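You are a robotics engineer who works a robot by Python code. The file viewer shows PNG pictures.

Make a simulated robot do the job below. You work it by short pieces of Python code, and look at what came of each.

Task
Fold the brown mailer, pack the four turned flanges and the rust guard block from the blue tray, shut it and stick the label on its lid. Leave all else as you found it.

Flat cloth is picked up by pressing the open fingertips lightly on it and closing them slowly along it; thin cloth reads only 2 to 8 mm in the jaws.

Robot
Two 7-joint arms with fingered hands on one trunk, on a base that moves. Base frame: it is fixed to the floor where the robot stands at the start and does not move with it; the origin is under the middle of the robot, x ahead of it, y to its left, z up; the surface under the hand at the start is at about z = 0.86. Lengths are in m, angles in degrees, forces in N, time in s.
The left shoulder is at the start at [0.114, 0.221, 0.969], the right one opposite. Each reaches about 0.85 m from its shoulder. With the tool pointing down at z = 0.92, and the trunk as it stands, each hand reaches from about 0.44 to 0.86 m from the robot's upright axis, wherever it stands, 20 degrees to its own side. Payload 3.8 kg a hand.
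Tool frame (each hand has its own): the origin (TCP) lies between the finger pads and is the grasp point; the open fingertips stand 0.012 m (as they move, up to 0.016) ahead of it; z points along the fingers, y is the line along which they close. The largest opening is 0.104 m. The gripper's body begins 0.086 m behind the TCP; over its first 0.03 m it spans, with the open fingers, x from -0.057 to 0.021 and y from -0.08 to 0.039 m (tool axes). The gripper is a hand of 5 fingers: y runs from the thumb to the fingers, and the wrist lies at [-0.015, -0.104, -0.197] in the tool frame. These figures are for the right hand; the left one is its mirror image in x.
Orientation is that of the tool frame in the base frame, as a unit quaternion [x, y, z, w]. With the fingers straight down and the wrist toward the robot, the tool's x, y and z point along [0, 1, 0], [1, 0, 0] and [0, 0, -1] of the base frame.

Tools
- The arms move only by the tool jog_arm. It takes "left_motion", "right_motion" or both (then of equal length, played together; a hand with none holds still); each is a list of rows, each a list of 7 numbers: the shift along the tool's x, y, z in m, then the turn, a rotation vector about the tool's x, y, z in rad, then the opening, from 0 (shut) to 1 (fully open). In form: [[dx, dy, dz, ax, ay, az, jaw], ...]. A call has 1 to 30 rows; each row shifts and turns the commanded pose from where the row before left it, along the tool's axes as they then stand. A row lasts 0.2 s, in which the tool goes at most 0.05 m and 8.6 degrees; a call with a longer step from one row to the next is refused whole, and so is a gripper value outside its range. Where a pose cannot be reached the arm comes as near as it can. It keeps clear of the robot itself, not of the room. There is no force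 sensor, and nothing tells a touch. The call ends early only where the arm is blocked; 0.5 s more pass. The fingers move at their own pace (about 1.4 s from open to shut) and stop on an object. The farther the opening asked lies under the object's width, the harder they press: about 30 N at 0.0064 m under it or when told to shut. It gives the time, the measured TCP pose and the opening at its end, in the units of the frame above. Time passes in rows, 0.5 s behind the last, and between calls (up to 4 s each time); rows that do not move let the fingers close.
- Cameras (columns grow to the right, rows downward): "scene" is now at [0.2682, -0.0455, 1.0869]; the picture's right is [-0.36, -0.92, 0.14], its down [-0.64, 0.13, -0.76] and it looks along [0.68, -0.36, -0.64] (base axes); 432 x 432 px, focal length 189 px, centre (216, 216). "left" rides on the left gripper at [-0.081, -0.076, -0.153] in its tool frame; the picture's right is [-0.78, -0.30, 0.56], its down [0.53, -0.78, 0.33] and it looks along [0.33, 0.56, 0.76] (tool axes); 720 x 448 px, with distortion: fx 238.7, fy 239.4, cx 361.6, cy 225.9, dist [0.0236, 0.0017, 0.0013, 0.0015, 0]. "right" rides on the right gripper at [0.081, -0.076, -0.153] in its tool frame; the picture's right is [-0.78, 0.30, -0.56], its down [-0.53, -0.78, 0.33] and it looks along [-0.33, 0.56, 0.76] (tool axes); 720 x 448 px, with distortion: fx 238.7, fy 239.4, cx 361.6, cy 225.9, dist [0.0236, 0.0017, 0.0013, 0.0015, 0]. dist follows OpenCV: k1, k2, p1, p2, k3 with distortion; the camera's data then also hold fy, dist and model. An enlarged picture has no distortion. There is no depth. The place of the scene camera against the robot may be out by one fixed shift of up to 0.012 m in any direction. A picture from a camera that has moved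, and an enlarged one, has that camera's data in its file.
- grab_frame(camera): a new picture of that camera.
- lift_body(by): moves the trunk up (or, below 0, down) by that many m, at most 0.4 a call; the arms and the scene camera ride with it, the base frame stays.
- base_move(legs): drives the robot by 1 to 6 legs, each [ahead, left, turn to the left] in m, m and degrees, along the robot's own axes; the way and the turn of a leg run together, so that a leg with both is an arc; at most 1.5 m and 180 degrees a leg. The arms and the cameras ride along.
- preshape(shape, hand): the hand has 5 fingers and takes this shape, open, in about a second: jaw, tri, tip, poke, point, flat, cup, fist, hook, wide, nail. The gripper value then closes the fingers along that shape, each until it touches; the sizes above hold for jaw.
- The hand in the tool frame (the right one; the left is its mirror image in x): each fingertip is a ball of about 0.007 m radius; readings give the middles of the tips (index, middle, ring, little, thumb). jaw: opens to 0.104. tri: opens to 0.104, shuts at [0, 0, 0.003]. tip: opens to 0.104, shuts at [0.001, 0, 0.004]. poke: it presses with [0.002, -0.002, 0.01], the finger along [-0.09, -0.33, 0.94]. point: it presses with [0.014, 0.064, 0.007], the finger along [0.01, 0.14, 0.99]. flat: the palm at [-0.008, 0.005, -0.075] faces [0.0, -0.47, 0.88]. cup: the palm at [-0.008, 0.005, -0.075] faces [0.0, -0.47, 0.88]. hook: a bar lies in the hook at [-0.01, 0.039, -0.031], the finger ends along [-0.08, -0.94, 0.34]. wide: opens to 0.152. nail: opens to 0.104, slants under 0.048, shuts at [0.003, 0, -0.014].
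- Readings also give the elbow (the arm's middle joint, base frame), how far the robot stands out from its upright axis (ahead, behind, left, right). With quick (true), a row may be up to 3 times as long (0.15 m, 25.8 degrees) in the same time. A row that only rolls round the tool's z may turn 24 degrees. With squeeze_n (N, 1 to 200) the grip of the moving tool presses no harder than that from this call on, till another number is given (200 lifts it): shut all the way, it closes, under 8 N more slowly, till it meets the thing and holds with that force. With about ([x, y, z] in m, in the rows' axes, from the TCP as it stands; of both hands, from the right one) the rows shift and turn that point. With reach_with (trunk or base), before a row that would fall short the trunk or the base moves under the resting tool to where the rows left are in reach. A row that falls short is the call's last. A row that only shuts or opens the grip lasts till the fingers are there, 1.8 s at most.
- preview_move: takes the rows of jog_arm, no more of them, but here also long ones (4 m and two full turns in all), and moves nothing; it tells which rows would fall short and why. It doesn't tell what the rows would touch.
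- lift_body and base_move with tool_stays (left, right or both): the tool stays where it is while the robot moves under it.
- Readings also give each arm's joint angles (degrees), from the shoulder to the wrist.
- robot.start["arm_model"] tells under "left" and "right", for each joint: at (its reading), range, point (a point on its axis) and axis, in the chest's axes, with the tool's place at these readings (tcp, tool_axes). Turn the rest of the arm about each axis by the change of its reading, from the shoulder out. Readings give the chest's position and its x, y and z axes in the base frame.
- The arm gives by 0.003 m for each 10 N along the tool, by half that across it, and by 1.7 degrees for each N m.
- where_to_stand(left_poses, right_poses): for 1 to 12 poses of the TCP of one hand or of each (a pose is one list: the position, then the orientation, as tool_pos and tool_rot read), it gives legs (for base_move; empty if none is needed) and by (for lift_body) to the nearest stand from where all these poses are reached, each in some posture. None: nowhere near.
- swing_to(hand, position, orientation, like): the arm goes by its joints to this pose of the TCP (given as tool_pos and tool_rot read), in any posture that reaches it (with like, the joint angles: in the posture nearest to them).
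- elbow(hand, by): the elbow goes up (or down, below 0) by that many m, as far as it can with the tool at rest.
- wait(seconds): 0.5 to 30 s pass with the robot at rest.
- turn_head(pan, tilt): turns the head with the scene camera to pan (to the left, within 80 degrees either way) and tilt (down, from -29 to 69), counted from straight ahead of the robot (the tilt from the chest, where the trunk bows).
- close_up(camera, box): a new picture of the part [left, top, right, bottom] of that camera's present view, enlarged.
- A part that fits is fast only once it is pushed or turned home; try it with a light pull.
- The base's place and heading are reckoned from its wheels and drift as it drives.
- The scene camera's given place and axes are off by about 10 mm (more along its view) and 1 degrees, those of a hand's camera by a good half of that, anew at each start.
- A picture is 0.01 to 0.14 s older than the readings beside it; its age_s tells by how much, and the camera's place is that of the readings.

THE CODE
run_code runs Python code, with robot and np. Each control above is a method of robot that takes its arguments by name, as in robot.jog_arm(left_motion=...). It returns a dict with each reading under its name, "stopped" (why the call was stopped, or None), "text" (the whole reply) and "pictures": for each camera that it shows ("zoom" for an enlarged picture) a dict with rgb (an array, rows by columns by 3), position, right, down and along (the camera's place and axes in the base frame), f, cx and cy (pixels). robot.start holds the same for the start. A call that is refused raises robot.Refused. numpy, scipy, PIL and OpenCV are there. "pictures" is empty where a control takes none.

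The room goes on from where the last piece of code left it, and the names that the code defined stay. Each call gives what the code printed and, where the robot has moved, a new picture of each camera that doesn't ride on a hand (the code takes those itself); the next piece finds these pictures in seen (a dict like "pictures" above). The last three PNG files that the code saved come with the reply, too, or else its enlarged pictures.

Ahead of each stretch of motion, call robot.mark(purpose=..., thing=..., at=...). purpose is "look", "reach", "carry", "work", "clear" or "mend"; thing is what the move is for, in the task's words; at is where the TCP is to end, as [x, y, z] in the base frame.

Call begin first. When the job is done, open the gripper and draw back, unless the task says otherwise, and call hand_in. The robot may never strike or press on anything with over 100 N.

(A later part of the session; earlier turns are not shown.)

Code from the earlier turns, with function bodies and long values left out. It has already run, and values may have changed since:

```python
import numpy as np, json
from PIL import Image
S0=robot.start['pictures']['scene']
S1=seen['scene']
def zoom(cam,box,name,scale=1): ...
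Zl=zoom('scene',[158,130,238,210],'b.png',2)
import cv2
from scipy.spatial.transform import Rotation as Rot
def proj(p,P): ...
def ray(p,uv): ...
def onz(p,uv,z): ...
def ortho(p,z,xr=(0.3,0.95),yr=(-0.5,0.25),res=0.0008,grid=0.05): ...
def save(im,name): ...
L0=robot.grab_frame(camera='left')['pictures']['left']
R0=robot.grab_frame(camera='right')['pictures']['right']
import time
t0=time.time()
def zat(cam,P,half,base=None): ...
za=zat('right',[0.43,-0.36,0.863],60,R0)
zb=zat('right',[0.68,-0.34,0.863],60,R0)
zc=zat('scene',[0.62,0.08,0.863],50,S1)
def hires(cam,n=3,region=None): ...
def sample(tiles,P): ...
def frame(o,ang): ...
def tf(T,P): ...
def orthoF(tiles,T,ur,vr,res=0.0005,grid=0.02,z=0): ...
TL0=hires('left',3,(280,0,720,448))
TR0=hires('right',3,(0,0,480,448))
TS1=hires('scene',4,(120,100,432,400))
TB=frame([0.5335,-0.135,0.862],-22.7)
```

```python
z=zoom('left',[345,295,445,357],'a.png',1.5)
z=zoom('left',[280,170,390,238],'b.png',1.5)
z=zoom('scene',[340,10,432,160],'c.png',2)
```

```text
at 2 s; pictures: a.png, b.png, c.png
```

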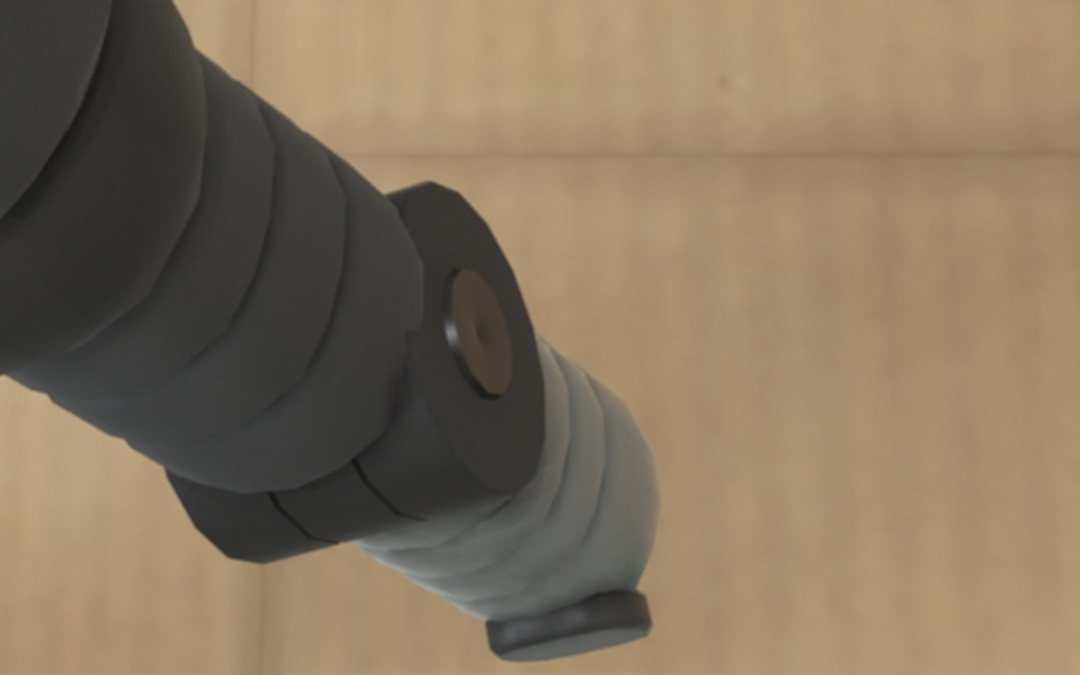

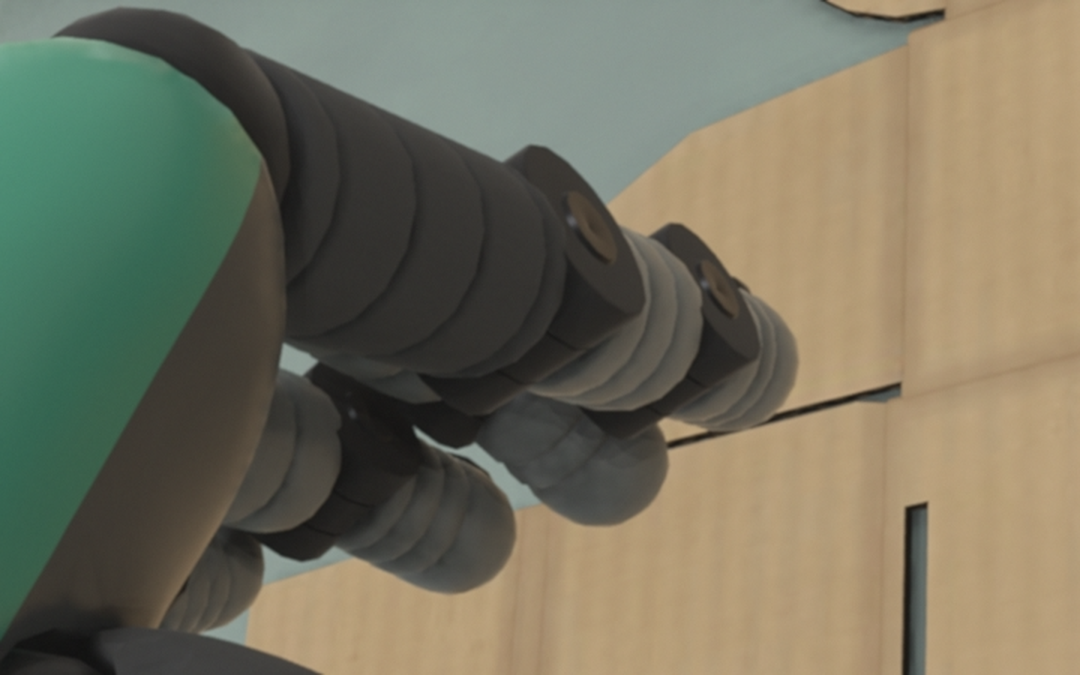

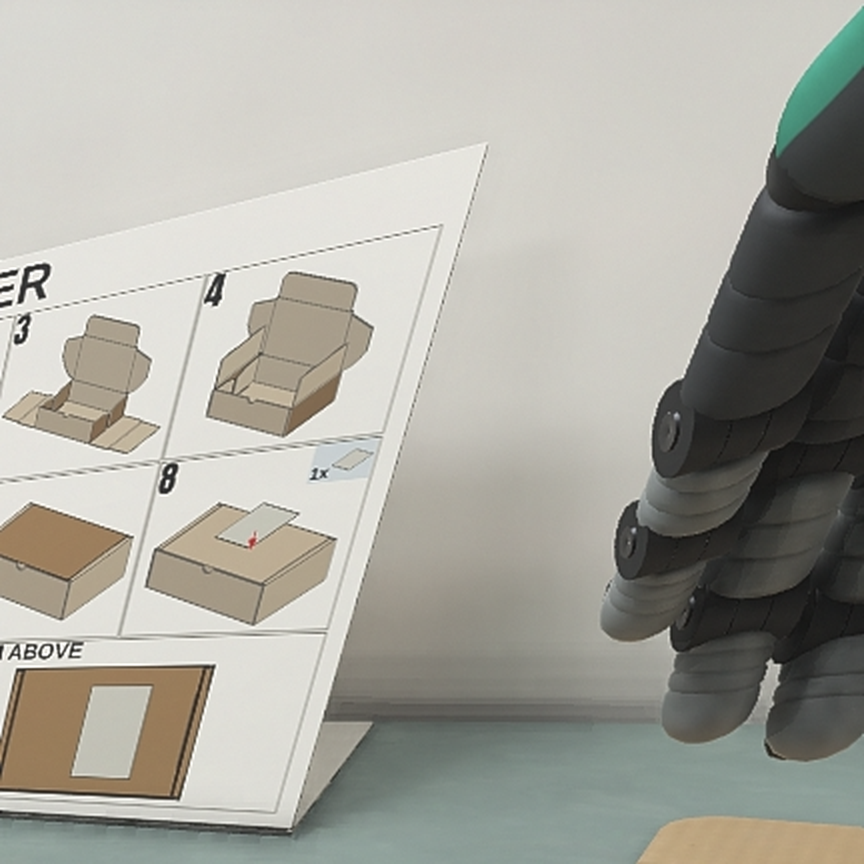

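```python
def px2F(T,rc,ur1,vr1,res=0.0005): return tf(T,[ur1-rc[1]*res,vr1-rc[0]*res,0])
e1=px2F(TB,(0,1104),0.4,0.3); e2=px2F(TB,(235,1080),0.4,0.3); e3=px2F(TB,(995,990),0.4,0.3); e4=px2F(TB,(1200,966),0.4,0.3)
print(e1,e2,e3,e4, np.degrees(np.arctan2(*(e1-e4)[[1,0]]))-90)
for n,uv in (('tray',(293,141)),('tray',(333,179)),('tray',(391,183)),('tray',(340,145))): print(n,onz(S0,np.array(uv),0.885))
for uv in ((200,187),(177,180),(227,172)): print('disp',onz(S1,np.array(uv),0.875))
print('table corner',onz(R0,np.array([411,438]),0.865), onz(R0,np.array([470,190]),0.865))
AM=robot.start['arm_model']
def fk_chest(h,q,full=False):
    m=AM[h]; R=np.eye(3); t=np.zeros(3); pts=[];axs=[]
    for i in range(7):
        a=np.array(m['axis'][i]); a=a/np.linalg.norm(a); p=np.array(m['point'][i])
        pts.append(R@p+t); axs.append(R@a)
        th=np.radians(q[i]-m['at'][i]); K=np.array([[0,-a[2],a[1]],[a[2],0,-a[0]],[-a[1],a[0],0]])
        Ri=np.eye(3)+np.sin(th)*K+(1-np.cos(th))*K@K
        t=t+R@(p-Ri@p); R=R@Ri
    P=R@np.array(m['tcp'])+t; Rt=R@np.array(m['tool_axes']).T
    return (P,Rt,np.array(pts),np.array(axs)) if full else (P,Rt)
for h in ('left','right'):
    P,Rt,pts,axs=fk_chest(h,AM[h]['at'],True)
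    print(h,np.round((pts-P)@Rt,3)[4:],np.round(axs@Rt,3)[4:])
    P,Rt,pts,axs=fk_chest(h,[0]*7,True); print(np.round(pts,3),np.round(axs,2),P,np.round(Rt,2))
import importlib
for m in ('mujoco','matplotlib','numba','trimesh','skimage'):
    print(m, importlib.util.find_spec(m) is not None)
import os; print(os.cpu_count())
```

```text
[0.50904602 0.20041915 0.862     ] [0.47477252 0.08739005 0.862     ] [ 0.36964244 -0.2805402   0.862     ] [ 0.34115753 -0.37973123  0.862     ] -16.13980359942869
tray [ 0.83721791 -0.61337534  0.885     ]
tray [ 0.56185712 -0.52569348  0.885     ]
tray [ 0.51715421 -0.71180605  0.885     ]
tray [ 0.79988375 -0.8305236   0.885     ]
disp [0.67345487 0.31084833 0.875     ]
disp [0.71017486 0.41202467 0.875     ]
disp [0.77634063 0.2695618  0.875     ]
table corner [ 0.24479302 -0.71278891  0.865     ] [ 0.85943722 -0.81278227  0.865     ]
left [[ 0.213 -0.079 -0.097]
 [ 0.015 -0.104 -0.197]
 [ 0.015 -0.071 -0.153]] [[ 0.887  0.112  0.448]
 [-0.199 -0.783  0.59 ]
 [ 0.    -0.602 -0.799]]
[[ 0.04   0.152  0.   ]
 [ 0.039  0.221  0.   ]
 [ 0.04   0.221 -0.087]
 [ 0.069  0.221 -0.292]
 [ 0.04   0.221 -0.397]
 [ 0.04   0.221 -0.62 ]
 [ 0.04   0.221 -0.675]] [[ 0. -1.  0.]
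 [ 1.  0.  0.]
 [-0.  0.  1.]
 [ 0. -1.  0.]
 [-0.  0.  1.]
 [ 0. -1.  0.]
 [-0.  0.  1.]] [ 0.00448147  0.20616837 -0.8402703 ] [[-0.   0.8 -0.6]
 [ 1.   0.  -0. ]
 [-0.  -0.6 -0.8]]
right [[-0.015 -0.303 -0.095]
 [-0.015 -0.105 -0.197]
 [-0.015 -0.071 -0.153]] [[-0.     0.888 -0.46 ]
 [-1.    -0.    -0.   ]
 [-0.     0.602  0.799]]
[[ 0.04  -0.152  0.   ]
 [ 0.04  -0.221  0.   ]
 [ 0.04  -0.221 -0.087]
 [ 0.069 -0.221 -0.292]
 [ 0.04  -0.221 -0.397]
 [ 0.04  -0.221 -0.62 ]
 [ 0.04  -0.221 -0.675]] [[ 0. -1.  0.]
 [-1. -0. -0.]
 [ 0. -0. -1.]
 [-0. -1.  0.]
 [ 0. -0. -1.]
 [ 0. -1.  0.]
 [ 0. -0. -1.]] [ 0.00464116 -0.20615973 -0.84015758] [[-0.   0.8 -0.6]
 [ 1.   0.  -0. ]
 [-0.  -0.6 -0.8]]
mujoco True
matplotlib False
numba False
trimesh False
skimage False
2
at 2 s; pictures: none, as the robot has not moved
```

```python
ST={}
def upd(r,show=True):
    ST.update({k:v for k,v in r.items() if k not in('pictures','text')})
    if r.get('stopped'): print('STOPPED:',r['stopped'])
    if show:
        for h in ('left','right'): print(h,r[h+'_tool_pos'],r[h+'_tool_rot'],r[h+'_grip_width'],r[h+'_joint angles'])
    return r
robot.mark(purpose='reach',thing='brown mailer',at=[0.49,-0.083,1.0155])
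r=upd(robot.lift_body(by=0.22,tool_stays='both'))
print(r['text'])
```

```text
left [0.4906, -0.0838, 1.0143] [0.707, 0.708, 0.0, 0.0] 0.1039 [91.0, 12.3, -88.5, 96.3, 50.5, -87.3, 84.4]
right [0.3433, -0.4483, 1.0519] [0.707, 0.707, 0.0, -0.001] 0.1035 [65.9, 123.5, -65.9, 129.1, 95.1, -44.1, 11.2]
t: 5.4
left_tool_pos: [0.4906, -0.0838, 1.0143]
left_tool_rot: [0.707, 0.708, 0.0, 0.0]
left_grip_width: 0.1039
left_shape: jaw
left_fingertips: [[-0.006, 0.0579, 0.003], [0.0111, 0.0585, 0.0041], [0.0279, 0.0599, 0.0001], [0.0436, 0.0574, -0.0183], [-0.0004, -0.059, 0.0027]]
left_joint angles: [91.0, 12.3, -88.5, 96.3, 50.5, -87.3, 84.4]
left_elbow: [0.3218, 0.2545, 1.2078]
right_tool_pos: [0.3433, -0.4483, 1.0519]
right_tool_rot: [0.707, 0.707, 0.0, -0.001]
right_grip_width: 0.1035
right_shape: jaw
right_fingertips: [[0.0056, 0.0585, 0.0029], [-0.0106, 0.0592, 0.0035], [-0.0283, 0.0591, 0.0006], [-0.0432, 0.0569, -0.019], [0.0, -0.0589, 0.0019]]
right_joint angles: [65.9, 123.5, -65.9, 129.1, 95.1, -44.1, 11.2]
right_elbow: [-0.0881, -0.4806, 1.2958]
trunk travel left (down, up): [-0.295, 0.161]
robot x, y, heading: [-0.0027, -0.0017, -0.2]
stands out: [0.566, 0.319, 0.308, 0.542]
chest position: [-0.009, -0.0005, 1.2242]
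chest axes: [[0.9976, 0.0, -0.0698], [0.0, 1.0, 0.0001], [0.0698, -0.0001, 0.9976]]
head pan, tilt: [24.9, 15.0]
at 5 s; pictures: scene
```

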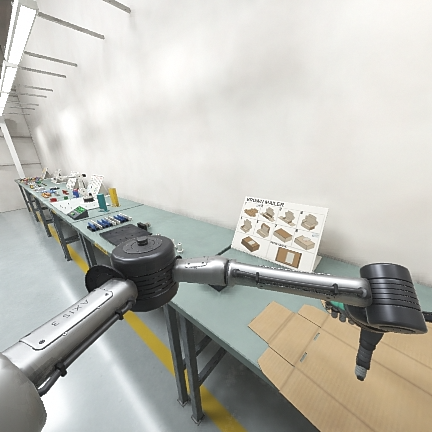

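```python
r=upd(robot.base_move(legs=[[0,0,-16]],tool_stays='both'))
r=upd(robot.turn_head(pan=0,tilt=38))
print(r['text'])
print({k:v for k,v in r['pictures']['scene'].items() if k!='rgb'})
```

```text
left [0.4889, -0.0842, 1.0155] [0.708, 0.706, 0.0, 0.001] 0.1039 [90.2, 33.0, -87.0, 111.1, 50.1, -93.9, 91.8]
right [0.344, -0.4487, 1.0528] [0.707, 0.707, -0.001, -0.001] 0.1035 [61.9, 90.5, -52.4, 119.5, 83.6, -58.8, 15.6]
left [0.4889, -0.0839, 1.0156] [0.708, 0.706, 0.0, 0.001] 0.1039 [90.2, 33.0, -87.0, 111.1, 50.1, -93.9, 91.8]
right [0.3438, -0.4486, 1.0529] [0.707, 0.707, -0.001, -0.001] 0.1035 [61.9, 90.5, -52.4, 119.6, 83.6, -58.8, 15.6]
t: 9.6
left_tool_pos: [0.4889, -0.0839, 1.0156]
left_tool_rot: [0.708, 0.706, 0.0, 0.001]
left_grip_width: 0.1039
left_shape: jaw
left_fingertips: [[-0.006, 0.0579, 0.003], [0.0111, 0.0585, 0.0041], [0.0279, 0.0599, 0.0001], [0.0436, 0.0574, -0.0183], [-0.0004, -0.059, 0.0027]]
left_joint angles: [90.2, 33.0, -87.0, 111.1, 50.1, -93.9, 91.8]
left_elbow: [0.379, 0.2614, 1.2014]
right_tool_pos: [0.3438, -0.4486, 1.0529]
right_tool_rot: [0.707, 0.707, -0.001, -0.001]
right_grip_width: 0.1035
right_shape: jaw
right_fingertips: [[0.0056, 0.0585, 0.0029], [-0.0106, 0.0592, 0.0035], [-0.0283, 0.0591, 0.0006], [-0.0432, 0.0569, -0.019], [0.0, -0.0589, 0.0019]]
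right_joint angles: [61.9, 90.5, -52.4, 119.6, 83.6, -58.8, 15.6]
right_elbow: [-0.0843, -0.5091, 1.2231]
trunk travel left (down, up): [-0.293, 0.163]
robot x, y, heading: [-0.0009, 0.001, -16.0]
stands out: [0.566, 0.349, 0.413, 0.578]
chest position: [-0.0075, 0.0034, 1.2218]
chest axes: [[0.9587, -0.2753, -0.0717], [0.276, 0.9612, 0.0001], [0.0689, -0.0199, 0.9974]]
head pan, tilt: [0.0, 38.1]
Traceback (most recent call last):
  File "code11", line 5, in <module>
    print({k:v for k,v in r['pictures']['scene'].items() if k!='rgb'})
                          ~~~~~~~~~~~~~^^^^^^^^^
KeyError: 'scene'
at 10 s; pictures: scene
```

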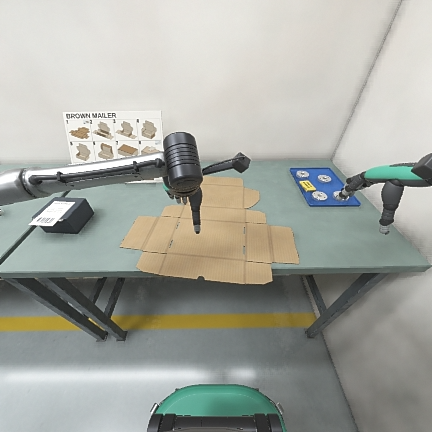

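```python
def pic(c): return robot.grab_frame(camera=c)['pictures'][c]
S2=pic('scene'); print({k:v for k,v in S2.items() if k!='rgb'})
ST2=dict(ST)
TS2=hires('scene',5,(110,160,320,300))
save(orthoF(TS2,TB,(-0.18,0.40),(-0.30,0.30)),'a.png')
ZH=zoom('scene',[325,135,432,242],'b.png',2)
ZL=zoom('scene',[150,125,265,240],'c.png',2)
```

```text
{'position': array([ 0.1322, -0.0381,  1.3419]), 'right': array([-2.758e-01, -9.612e-01, -1.000e-04]), 'down': array([-0.6453,  0.1852, -0.7412]), 'along': array([ 0.7124, -0.2044, -0.6713]), 'f': 188.8, 'cx': 216.0, 'cy': 216.0, 'age_s': 0.019}
at 10 s; pictures: a.png, b.png, c.png
```

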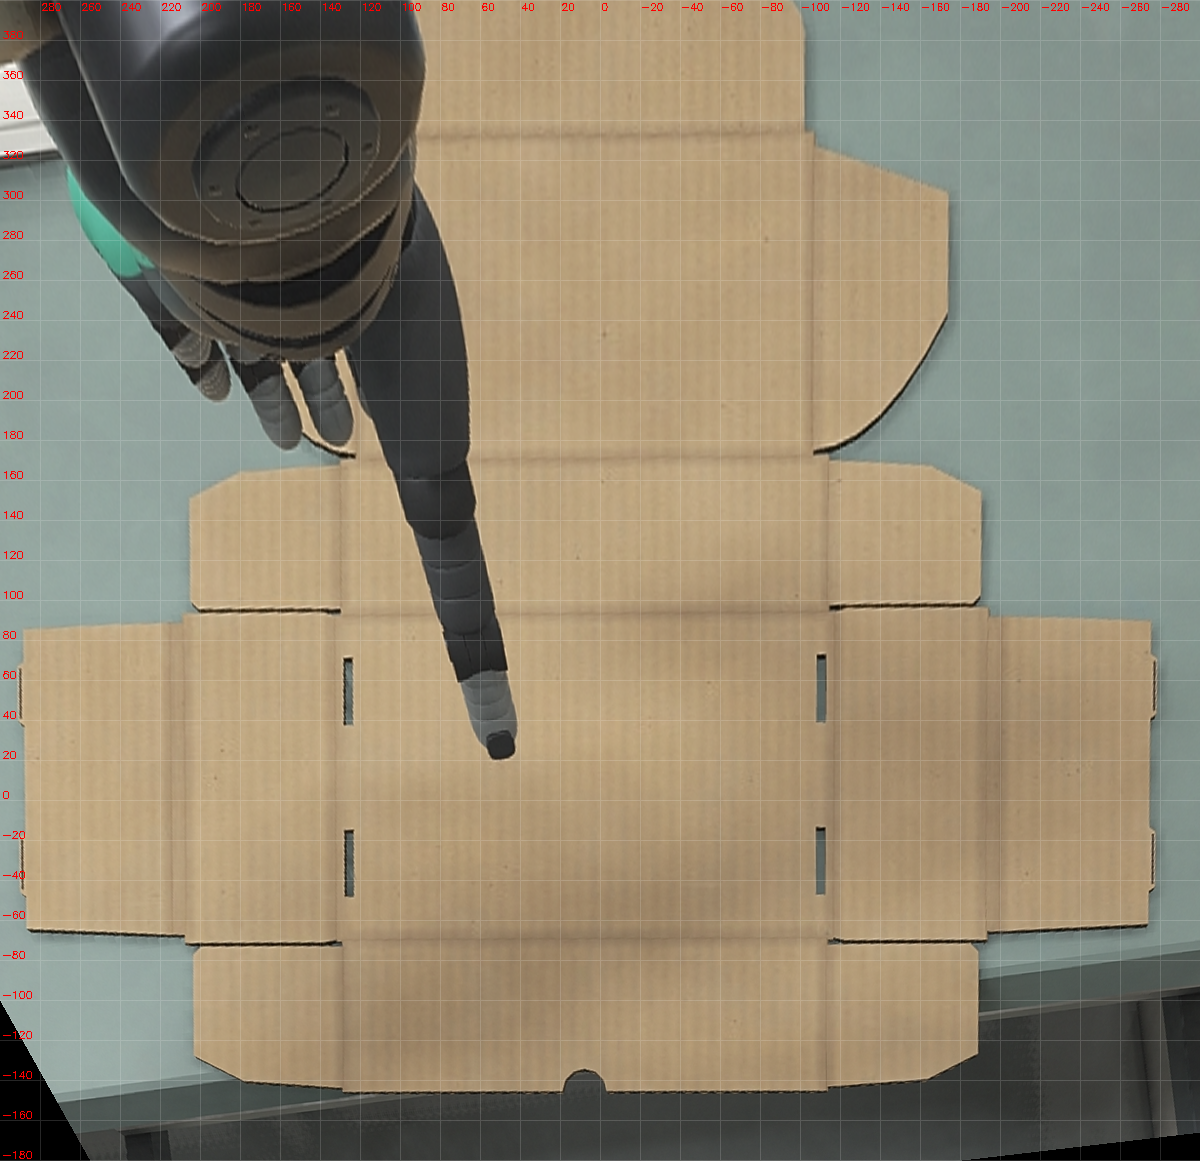

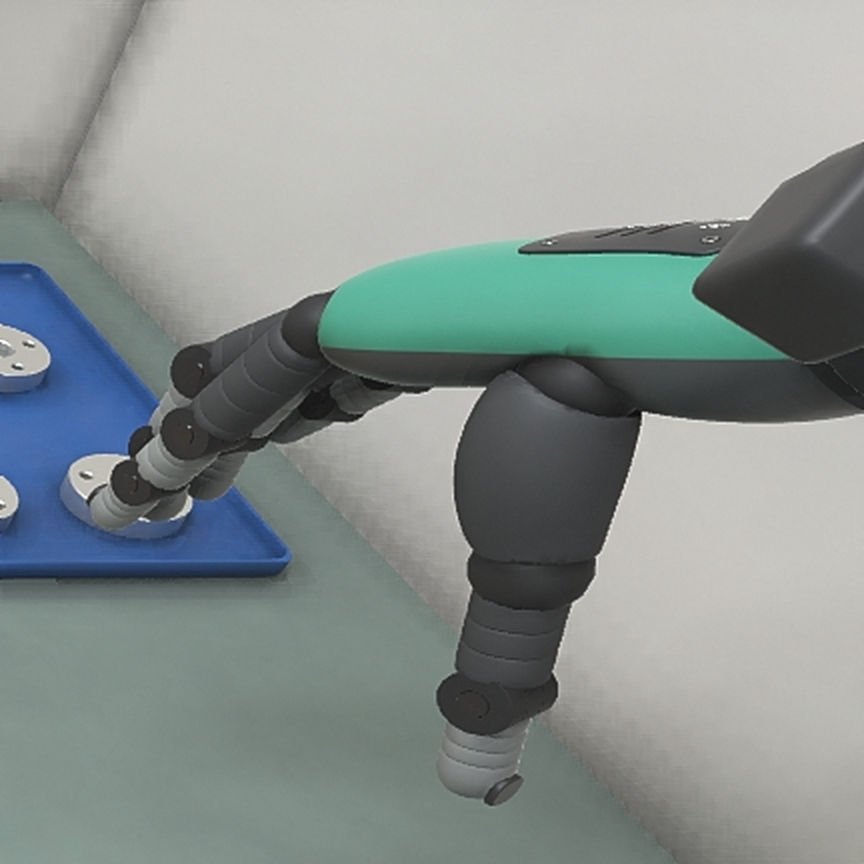

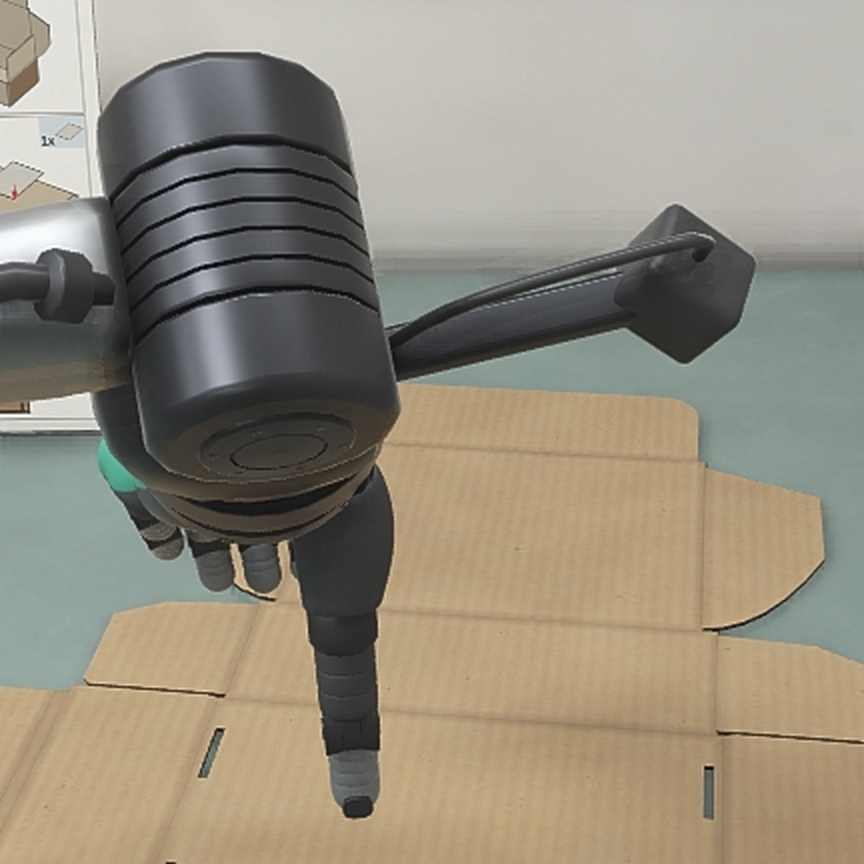

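```python
from scipy.optimize import least_squares
def Rc(p): return np.array([p['right'],p['down'],p['along']])
def dir_from_ortho(p,rc,T=TB):
    P=px2F(T,rc,0.4,0.3); d=Rc(p)@(P-p['position']); return d/np.linalg.norm(d)
def dir_from_px(p,uv):
    d=Rc(p)@ray(p,np.array(uv,float)); return d/np.linalg.norm(d)
FE=dict(slotB=(41,115.5),slotF=(-41,115.5),fw=(-151,119),feE=(-134,193),feS=(-146,168),beE=(134,193),beS=(146,168),soF=(-79.5,197),soB=(79.5,197),siF=(-72,276),siB=(72,276),dF=(277,176),dN=(220,176),lid=(305,111))
OB=[] # (cam, picture, stand, feature, side, dir)
def addo(cam,p,stand,d):
    for k,rc in d.items(): OB.append((cam,{kk:p[kk] for kk in('position','right','down','along')},stand,k[:-1],1 if k[-1]=='L' else -1,dir_from_ortho(p,rc)))
addo('left',L0,0,dict(dFL=(253,243),dNL=(252,356),dFR=(957,254),dNR=(956,366),slotBL=(370,714),slotFL=(368,879.5),slotBR=(831.5,720),slotFR=(830,885),beER=(987,536),beSR=(938,511),feEL=(211,1064),lidL=(384,186),lidR=(828,192),fwL=(360,1101),fwR=(835,1106),soBR=(993,646)))
addo('right',R0,0,dict(dFR=(966,251),dNR=(965,365),slotBR=(840,718.5),slotFR=(838,884),beER=(996,533),beSR=(947,508),lidL=(396,185),lidR=(838,190),fwR=(844,1105),soBR=(1003,644),soFR=(1000,962),siFR=(1156,950),siBR=(1159,660),feER=(991,1072),feSR=(941,1096)))
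addo('scene',S1,0,dict(dFL=(202,174),dNL=(202,303),slotBL=(332,696),slotFL=(332,874),feEL=(171,1070),lidL=(342,113),fwL=(324,1108),beEL=(168,490),beSL=(221,464),soFL=(163,955),soBL=(162,612)))
addo('scene',S2,1,dict(slotBL=(348.5,692),slotFL=(349,863.5),slotBR=(821.5,688.5),slotFR=(821,860.5),fwL=(343,1090),fwR=(827,1089),feEL=(194,1056),feER=(978,1053),feSL=(243,1080),feSR=(928,1079),beEL=(189.5,498),beER=(981.5,491),beSL=(240,472),beSR=(931,465),soFL=(185,942),soFR=(987,938),soBL=(184,614),soBR=(988,607),siFL=(27,928),siFR=(1148,922),siBL=(23.5,630),siBR=(1151,621),dFR=(948,193),dNR=(948,314),lidR=(813,131)))
def toolT(h,st=None):
    st=st or ST; T=np.eye(4); T[:3,:3]=Rot.from_quat(st[h+'_tool_rot']).as_matrix(); T[:3,3]=st[h+'_tool_pos']; return T
def tips(h,st=None):
    st=st or ST; return tf(toolT(h,st),st[h+'_fingertips'])
KO=[] # known 3D points: (cam, picture, P, dir)
def addk(cam,p,P,uv): KO.append((cam,{kk:p[kk] for kk in('position','right','down','along')},np.array(P),dir_from_px(p,uv)))
tr=tips('right',ST2); tl=tips('left',ST2)
addk('scene',ZH,tr[4],(476/2,763/2)); addk('scene',ZH,tr[0],(114/2,505/2)); addk('scene',ZL,tl[4],(354/2,787/2)); addk('scene',ZL,tl[1],(262/2,574/2)); addk('scene',ZL,tl[2],(216/2,572/2))
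names=list(FE)
def unpack(x):
    C={c:(x[6*i:6*i+3],x[6*i+3:6*i+6]) for i,c in enumerate(('scene','left','right'))}
    return C,x[18:22],x[22:25],x[25:].reshape(-1,2)
def cdir(p,C,P):
    R=Rc(p); d=R@(P-p['position'])-C[0]; d=Rot.from_rotvec(C[1]).apply(d); return d/np.linalg.norm(d)
def resid(x):
    C,b,dr,F=unpack(x); out=[]
    for cam,p,stand,k,s,d in OB:
        T=frame([b[0],b[1],b[2]],b[3]); f=F[names.index(k)]
        P=tf(T,[f[0],s*f[1],0])
        if stand==1: P=tf(frame([dr[0],dr[1],0],dr[2]),P)
        out+=list((cdir(p,C[cam],P)-d)/0.001)
    for cam,p,P,d in KO: out+=list((cdir(p,C[cam],P)-d)/0.003)
    out+=list(C['scene'][0]/0.012)+list(C['scene'][1]/0.017)
    for c in('left','right'): out+=list(C[c][0]/0.004)+list(C[c][1]/0.008)
    out+=[dr[0]/0.003,dr[1]/0.003,dr[2]/0.4,(F[0,0]+F[1,0])/0.0001]
    return np.array(out)
x0=np.r_[np.zeros(18),0.5335,-0.135,0.862,-23,0,0,0,np.array([FE[k] for k in names]).ravel()/1000]
sol=least_squares(resid,x0,x_scale='jac'); C,b,dr,F=unpack(sol.x)
np.set_printoptions(precision=4,suppress=True,linewidth=160)
print(C,b,dr); print({k:np.round(F[i]*1000,1) for i,k in enumerate(names)}); print(np.sqrt(np.mean(sol.fun**2)))
cov=np.linalg.inv(sol.jac.T@sol.jac); print(np.sqrt(np.diag(cov))[:25])
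print(sol.fun[len(OB)*3:len(OB)*3+15].reshape(-1,3)*3)
```

```text
{'scene': (array([ 0.0106,  0.0036, -0.0035]), array([ 0.0161,  0.0082, -0.0104])), 'left': (array([-0.0056,  0.0035, -0.002 ]), array([ 0.0072, -0.0012,  0.0064])), 'right': (array([-0.0011, -0.001 , -0.0043]), array([-0.0066,  0.0076,  0.0065]))} [  0.5316  -0.1289   0.8604 -22.8245] [-0.0015 -0.0025 -0.0905]
{'slotB': array([ 41.9, 116.9]), 'slotF': array([-41.9, 117. ]), 'fw': array([-154.1,  120.8]), 'feE': array([-136.3,  195.6]), 'feS': array([-148.8,  170.5]), 'beE': array([136.3, 195. ]), 'beS': array([148.7, 169.9]), 'soF': array([-80.6, 199.4]), 'soB': array([ 80.5, 198.7]), 'siF': array([-73.3, 278.5]), 'siB': array([ 73.1, 278.3]), 'dF': array([278.8, 177.9]), 'dN': array([221.7, 178.1]), 'lid': array([308.9, 112.2])}
0.3462362181462941
[0.0014 0.0012 0.0015 0.002  0.0024 0.0022 0.001  0.0015 0.0016 0.0024 0.0018 0.0026 0.002  0.0015 0.0018 0.0024 0.0033 0.0029 0.0016 0.0011 0.0015 0.1709
 0.0012 0.0015 0.0832]
[[-0.7491 -0.6672  0.7133]
 [-0.0747 -1.9757 -0.1467]
 [ 0.6882  0.8273  0.0079]
 [-0.9223  0.1467 -0.1411]
 [-1.6929 -0.1322 -0.3459]]
at 10 s; pictures: none, as the robot has not moved
```

```python
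CAL=C
def fix(p,cam):
    q=dict(p); R=Rc(p); t,r=CAL[cam]
    q['position']=p['position']+R.T@t; R2=Rot.from_rotvec(r).as_matrix()@R
    q['right'],q['down'],q['along']=R2; q['raw']={kk:p[kk] for kk in('position','right','down','along')}; q['cam']=cam
    return q
ZHf=fix(ZH,'scene'); Tr=toolT('right',ST2); Ti=np.linalg.inv(Tr)
def on_tool_x(uv,x):
    o=tf(Ti,ZHf['position']); d=Ti[:3,:3]@ray(ZHf,np.array(uv,float)/2); return o+d*(x-o[0])/d[0]
for n,uv,x in (('MCP',(315,325),0.01),('PIP',(183,436),0.017),('DIP',(130,482),0.014),('tip',(114,505),0.006),('thCMC',(572,392),0.0),('thMCP',(531,575),0.0),('thIP',(470,705),0.01),('thtip',(476,763),0),('thenarL',(455,470),0),('thenarR',(630,480),0),('palm top',(480,245),-0.01),('palm top2',(720,220),-0.01),('palm bot',(420,385),0.01),('palm bot2',(760,422),0.01)):
    print(n,on_tool_x(uv,x))
ZLf=fix(ZL,'scene'); Tl=toolT('left',ST2)
W=tf(Tl,[0.015,-0.104,-0.197]); d=np.linalg.norm(W-ZLf['position']); print(proj(ZLf,W)*2,d,'mm/px',d/ZLf['f']/2*1000)
cam=tf(Tl,[-0.081,-0.076,-0.153]); print(proj(ZLf,cam)*2)
```

```text
MCP [ 0.01    0.0292 -0.0766]
PIP [ 0.017   0.0414 -0.0352]
DIP [ 0.014   0.051  -0.0116]
tip [0.006  0.0577 0.0036]
thCMC [ 0.     -0.0252 -0.0882]
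thMCP [ 0.     -0.0424 -0.0469]
thIP [ 0.01   -0.0544 -0.017 ]
thtip [ 0.     -0.0596  0.0017]
thenarL [ 0.     -0.0144 -0.0585]
thenarR [ 0.     -0.046  -0.0777]
palm top [-0.01    0.0163 -0.1026]
palm top2 [-0.01   -0.0235 -0.1286]
palm bot [ 0.01   -0.0014 -0.0773]
palm bot2 [ 0.01   -0.062  -0.1059]
[240.1724 271.4867] 0.2912727349604509 mm/px 0.2053819877030397
[642.6729 331.5044]
at 10 s; pictures: none, as the robot has not moved
```

```python
lib=r'''
import numpy as np, cv2
from scipy.spatial.transform import Rotation as Rot, Slerp
from scipy.optimize import least_squares
def Rv(a): return Rot.from_rotvec(a).as_matrix()
def Rax(ax,deg): 
    ax=np.array(ax,float); return Rv(ax/np.linalg.norm(ax)*np.radians(deg))
def mkT(R,p):
    T=np.eye(4); T[:3,:3]=R; T[:3,3]=p; return T
def hingeT(p,ax,deg):
    R=Rax(ax,deg); p=np.array(p,float); return mkT(R,p-R@p)
# ---- box: flat coordinates in mm (u back, v left), w=0 is the inner face
def mir(P): return [(u,-v) for u,v in P][::-1]
def miru(P): return [(-u,v) for u,v in P][::-1]
earB=[(82.5,120.8),(82.5,191),(86.5,195.3),(136.3,195.3),(148.8,170.2),(152,120.8)]
dust=[(157,112.2),(158.5,122),(163,133),(172,144.5),(185,156),(202,167.5),(221.7,178),(278.8,178),(302,112.2)]
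so=[(-80.5,123),(-80.5,199),(80.5,199),(80.5,123)]
sp=[(-76.5,199),(-76.5,205.5),(76.5,205.5),(76.5,199)]
si=[(-76.3,205.5),(-73.2,278.4),(73.2,278.4),(76.3,205.5)]
PAN=dict(
 base=(None,None,None,[(-80.7,-123),(-80.7,123),(80.7,123),(80.7,-123)]),
 F=('base',(-80.7,0),(0,1,0),[(-154,-120.8),(-154,120.8),(-80.7,120.8),(-80.7,-120.8)]),
 B=('base',(80.7,0),(0,-1,0),[(80.7,-120.8),(80.7,120.8),(155,120.8),(155,-120.8)]),
 FL=('F',(0,120.8),(1,0,0),miru(earB)),FR=('F',(0,-120.8),(-1,0,0),mir(miru(earB))),
 BL=('B',(0,120.8),(1,0,0),earB),BR=('B',(0,-120.8),(-1,0,0),mir(earB)),
 lid=('B',(155,0),(0,-1,0),[(155,-112.2),(155,112.2),(308.9,112.2),(308.9,-112.2)]),
 DL=('lid',(0,112.2),(1,0,0),dust),DR=('lid',(0,-112.2),(-1,0,0),mir(dust)),
 tuck=('lid',(308.9,0),(0,-1,0),[(308.9,-107),(308.9,107),(358,107),(372,101),(378,87),(378,-87),(372,-101),(358,-107)]),
 oL=('base',(0,123),(1,0,0),so),sL=('oL',(0,199),(1,0,0),sp),iL=('sL',(0,205.5),(1,0,0),si),
 oR=('base',(0,-123),(-1,0,0),mir(so)),sR=('oR',(0,-199),(-1,0,0),mir(sp)),iR=('sR',(0,-205.5),(-1,0,0),mir(si)))
TH=0.0016
def boxT(T,A):
    out={'base':T}
    for k,(par,p,ax,poly) in PAN.items():
        if par: out[k]=out[par]@hingeT([p[0]/1000,p[1]/1000,-TH/2],ax,A.get(k,0))
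    return out
POLY={k:np.array(v[3],float)/1000 for k,v in PAN.items()}
def app(T,P): return np.asarray(P,float)@T[:3,:3].T+T[:3,3]
def ppt(Ts,k,u,v,w=0): return app(Ts[k],np.array([u,v,w])/1000)
def polyd(poly,Q):
    a=poly; e=np.roll(poly,-1,0)-a; d=Q[:,None,:]-a[None]
    t=np.clip((d*e).sum(-1)/(e*e).sum(-1),0,1); dist=np.linalg.norm(d-t[...,None]*e,axis=-1).min(1)
    cr=e[None,:,0]*d[...,1]-e[None,:,1]*d[...,0]
    ins=(cr>=0).all(1)|(cr<=0).all(1)
    return np.where(ins,0,dist)
def pand(Tk,k,P):
    L=(P-Tk[:3,3])@Tk[:3,:3]
    return np.hypot(polyd(POLY[k],L[:,:2]),L[:,2]+TH/2)-TH/2
# ---- hand (right; left mirrored in x)
TO=np.array([[0.006,0.0585,0.003],[-0.011,0.059,0.004],[-0.028,0.0595,0],[-0.043,0.057,-0.019],[0,-0.059,0.002]])
TS=np.array([[0.006,0.007,0.004],[-0.011,0.007,0.004],[-0.027,0.008,0],[-0.042,0.01,-0.012],[0,-0.008,0.003]])
MCP=np.array([[0.008,0.029,-0.077],[-0.011,0.031,-0.079],[-0.029,0.029,-0.079],[-0.046,0.025,-0.084],[0,-0.025,-0.088]])
BO=np.array([0.0,0.010,0.003,0.0,0.003]); BS=np.array([0.008,0.014,0.010,0.004,0.012])
WR=np.array([-0.015,-0.104,-0.197]); AX7=np.array([0,0.602,0.799])
def handS(h,g,tipsT=None):
    tp=TS+(TO-TS)*g; S=[];N=[]
    if tipsT is not None:
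        tp=np.array(tipsT,float).copy()
        if h=='left': tp[:,0]*=-1
    for i,n in enumerate(('idx','mid','ring','lit','th')):
        d=tp[i]-MCP[i]; nn=np.array([0,d[2],-d[1]]); nn/=np.linalg.norm(nn)
        if i==4: nn=-nn
        b=BS[i]+(BO[i]-BS[i])*g
        J=[MCP[i],MCP[i]+0.5*d+b*nn,MCP[i]+0.8*d+0.6*b*nn,tp[i]]
        r=[0.011,0.009,0.008,0.007] if i<4 else [0.018,0.014,0.009,0.007]
        S.append(np.r_[J[3],0.007]); N.append(n+'T')
        for a,m in ((2,2),(1,3),(0,4)):
            for t in np.arange(m)[::-1]/m:
                S.append(np.r_[J[a]+(J[a+1]-J[a])*t,r[a]+(r[a+1]-r[a])*t]); N.append(n+str(a))
    for t in np.linspace(0,1,5):
        c=np.array([0,0.014,-0.089])*(1-t)+np.array([0,-0.052,-0.127])*t
        for x in np.linspace(-0.043+0.01*t,0.007-0.005*t,4): S.append(np.r_[c+[x,0,0],0.014+0.005*t]); N.append('palm')
    for t,r in ((0.06,0.031),(0.035,0.033),(0,0.045)): S.append(np.r_[WR+AX7*t,r]); N.append('wrist')
    c=np.array([0.088,-0.084,-0.164])
    S.append(np.r_[c,0.02]); N.append('cam')
    for t in (0.25,0.5): S.append(np.r_[c+(WR+AX7*0.045-c)*t,0.01]); N.append('cam')
    S=np.array(S)
    if h=='left': S[:,0]*=-1
    return S,np.array(N)
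def tipL(h,g,i):
    p=(TS+(TO-TS)*g)[i].copy()
    if h=='left': p[0]*=-1
    return p
def ori(z,y):
    z=np.array(z,float); z/=np.linalg.norm(z); y=np.array(y,float); y=y-z*(y@z); y/=np.linalg.norm(y)
    return np.array([np.cross(y,z),y,z]).T
def rotdeg(A,B): return np.degrees(np.linalg.norm(Rot.from_matrix(A.T@B).as_rotvec()))
def vcam(pos,at,f=900,W=640,H=520):
    pos=np.array(pos,float); a=np.array(at,float)-pos; a/=np.linalg.norm(a)
    r=np.cross(a,[0,0,1]); r/=np.linalg.norm(r); return dict(position=pos,right=r,down=np.cross(a,r),along=a,f=f,cx=W/2,cy=H/2,W=W,H=H)
'''
open('lib.py','w').write(lib); exec(lib)
def wire(p,Ts,keys=None,sc=1,col=(255,0,0),im=None):
    if im is None: im=cv2.resize(p['rgb'],None,fx=sc,fy=sc,interpolation=cv2.INTER_CUBIC)
    for k in (keys or Ts):
        P=POLY[k]; Q=np.concatenate([np.linspace(P[i],P[(i+1)%len(P)],6) for i in range(len(P))])
        uv=(proj(p,app(Ts[k],np.c_[Q,np.zeros(len(Q))]))+0.5)*sc-0.5
        if np.abs(uv).max()<9000: cv2.polylines(im,[np.round(uv*16).astype(np.int32)],True,col,1,cv2.LINE_AA,4)
    return im
def drawS(im,p,P,r,sc=1,col=(0,255,255)):
    uv=proj(p,P)*sc; d=(P-p['position'])@p['along']
    for (u,v),dd,rr in zip(uv,d,r):
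        if dd>0.02 and abs(u)<5000 and abs(v)<5000: cv2.circle(im,(int(u),int(v)),int(rr/dd*p['f']*sc),col,1,cv2.LINE_AA)
    return im
TBX=frame([dr[0],dr[1],0],dr[2])@frame(b[:3],b[3]); print(TBX)
S,N=handS('right',1); im=cv2.resize(ZH['rgb'],None,fx=2,fy=2); save(drawS(im,ZHf,app(Tr,S[:,:3]),S[:,3],2),'a.png')
S,N=handS('left',1); im=wire(ZLf,boxT(TBX,{}),sc=2); save(drawS(im,ZLf,app(Tl,S[:,:3]),S[:,3],2),'b.png')
TS2f=[fix(t,'scene') for t in TS2]
TE=frame([0,0,0.859],-16.1)
save(orthoF(TS2f,TE,(0.38,0.6),(-0.35,0.4),res=0.0006),'c.png')
```

```text
[[ 0.9211  0.3894  0.      0.5299]
 [-0.3894  0.9211  0.     -0.1323]
 [ 0.      0.      1.      0.8604]
 [ 0.      0.      0.      1.    ]]
at 10 s; pictures: a.png, b.png, c.png
```

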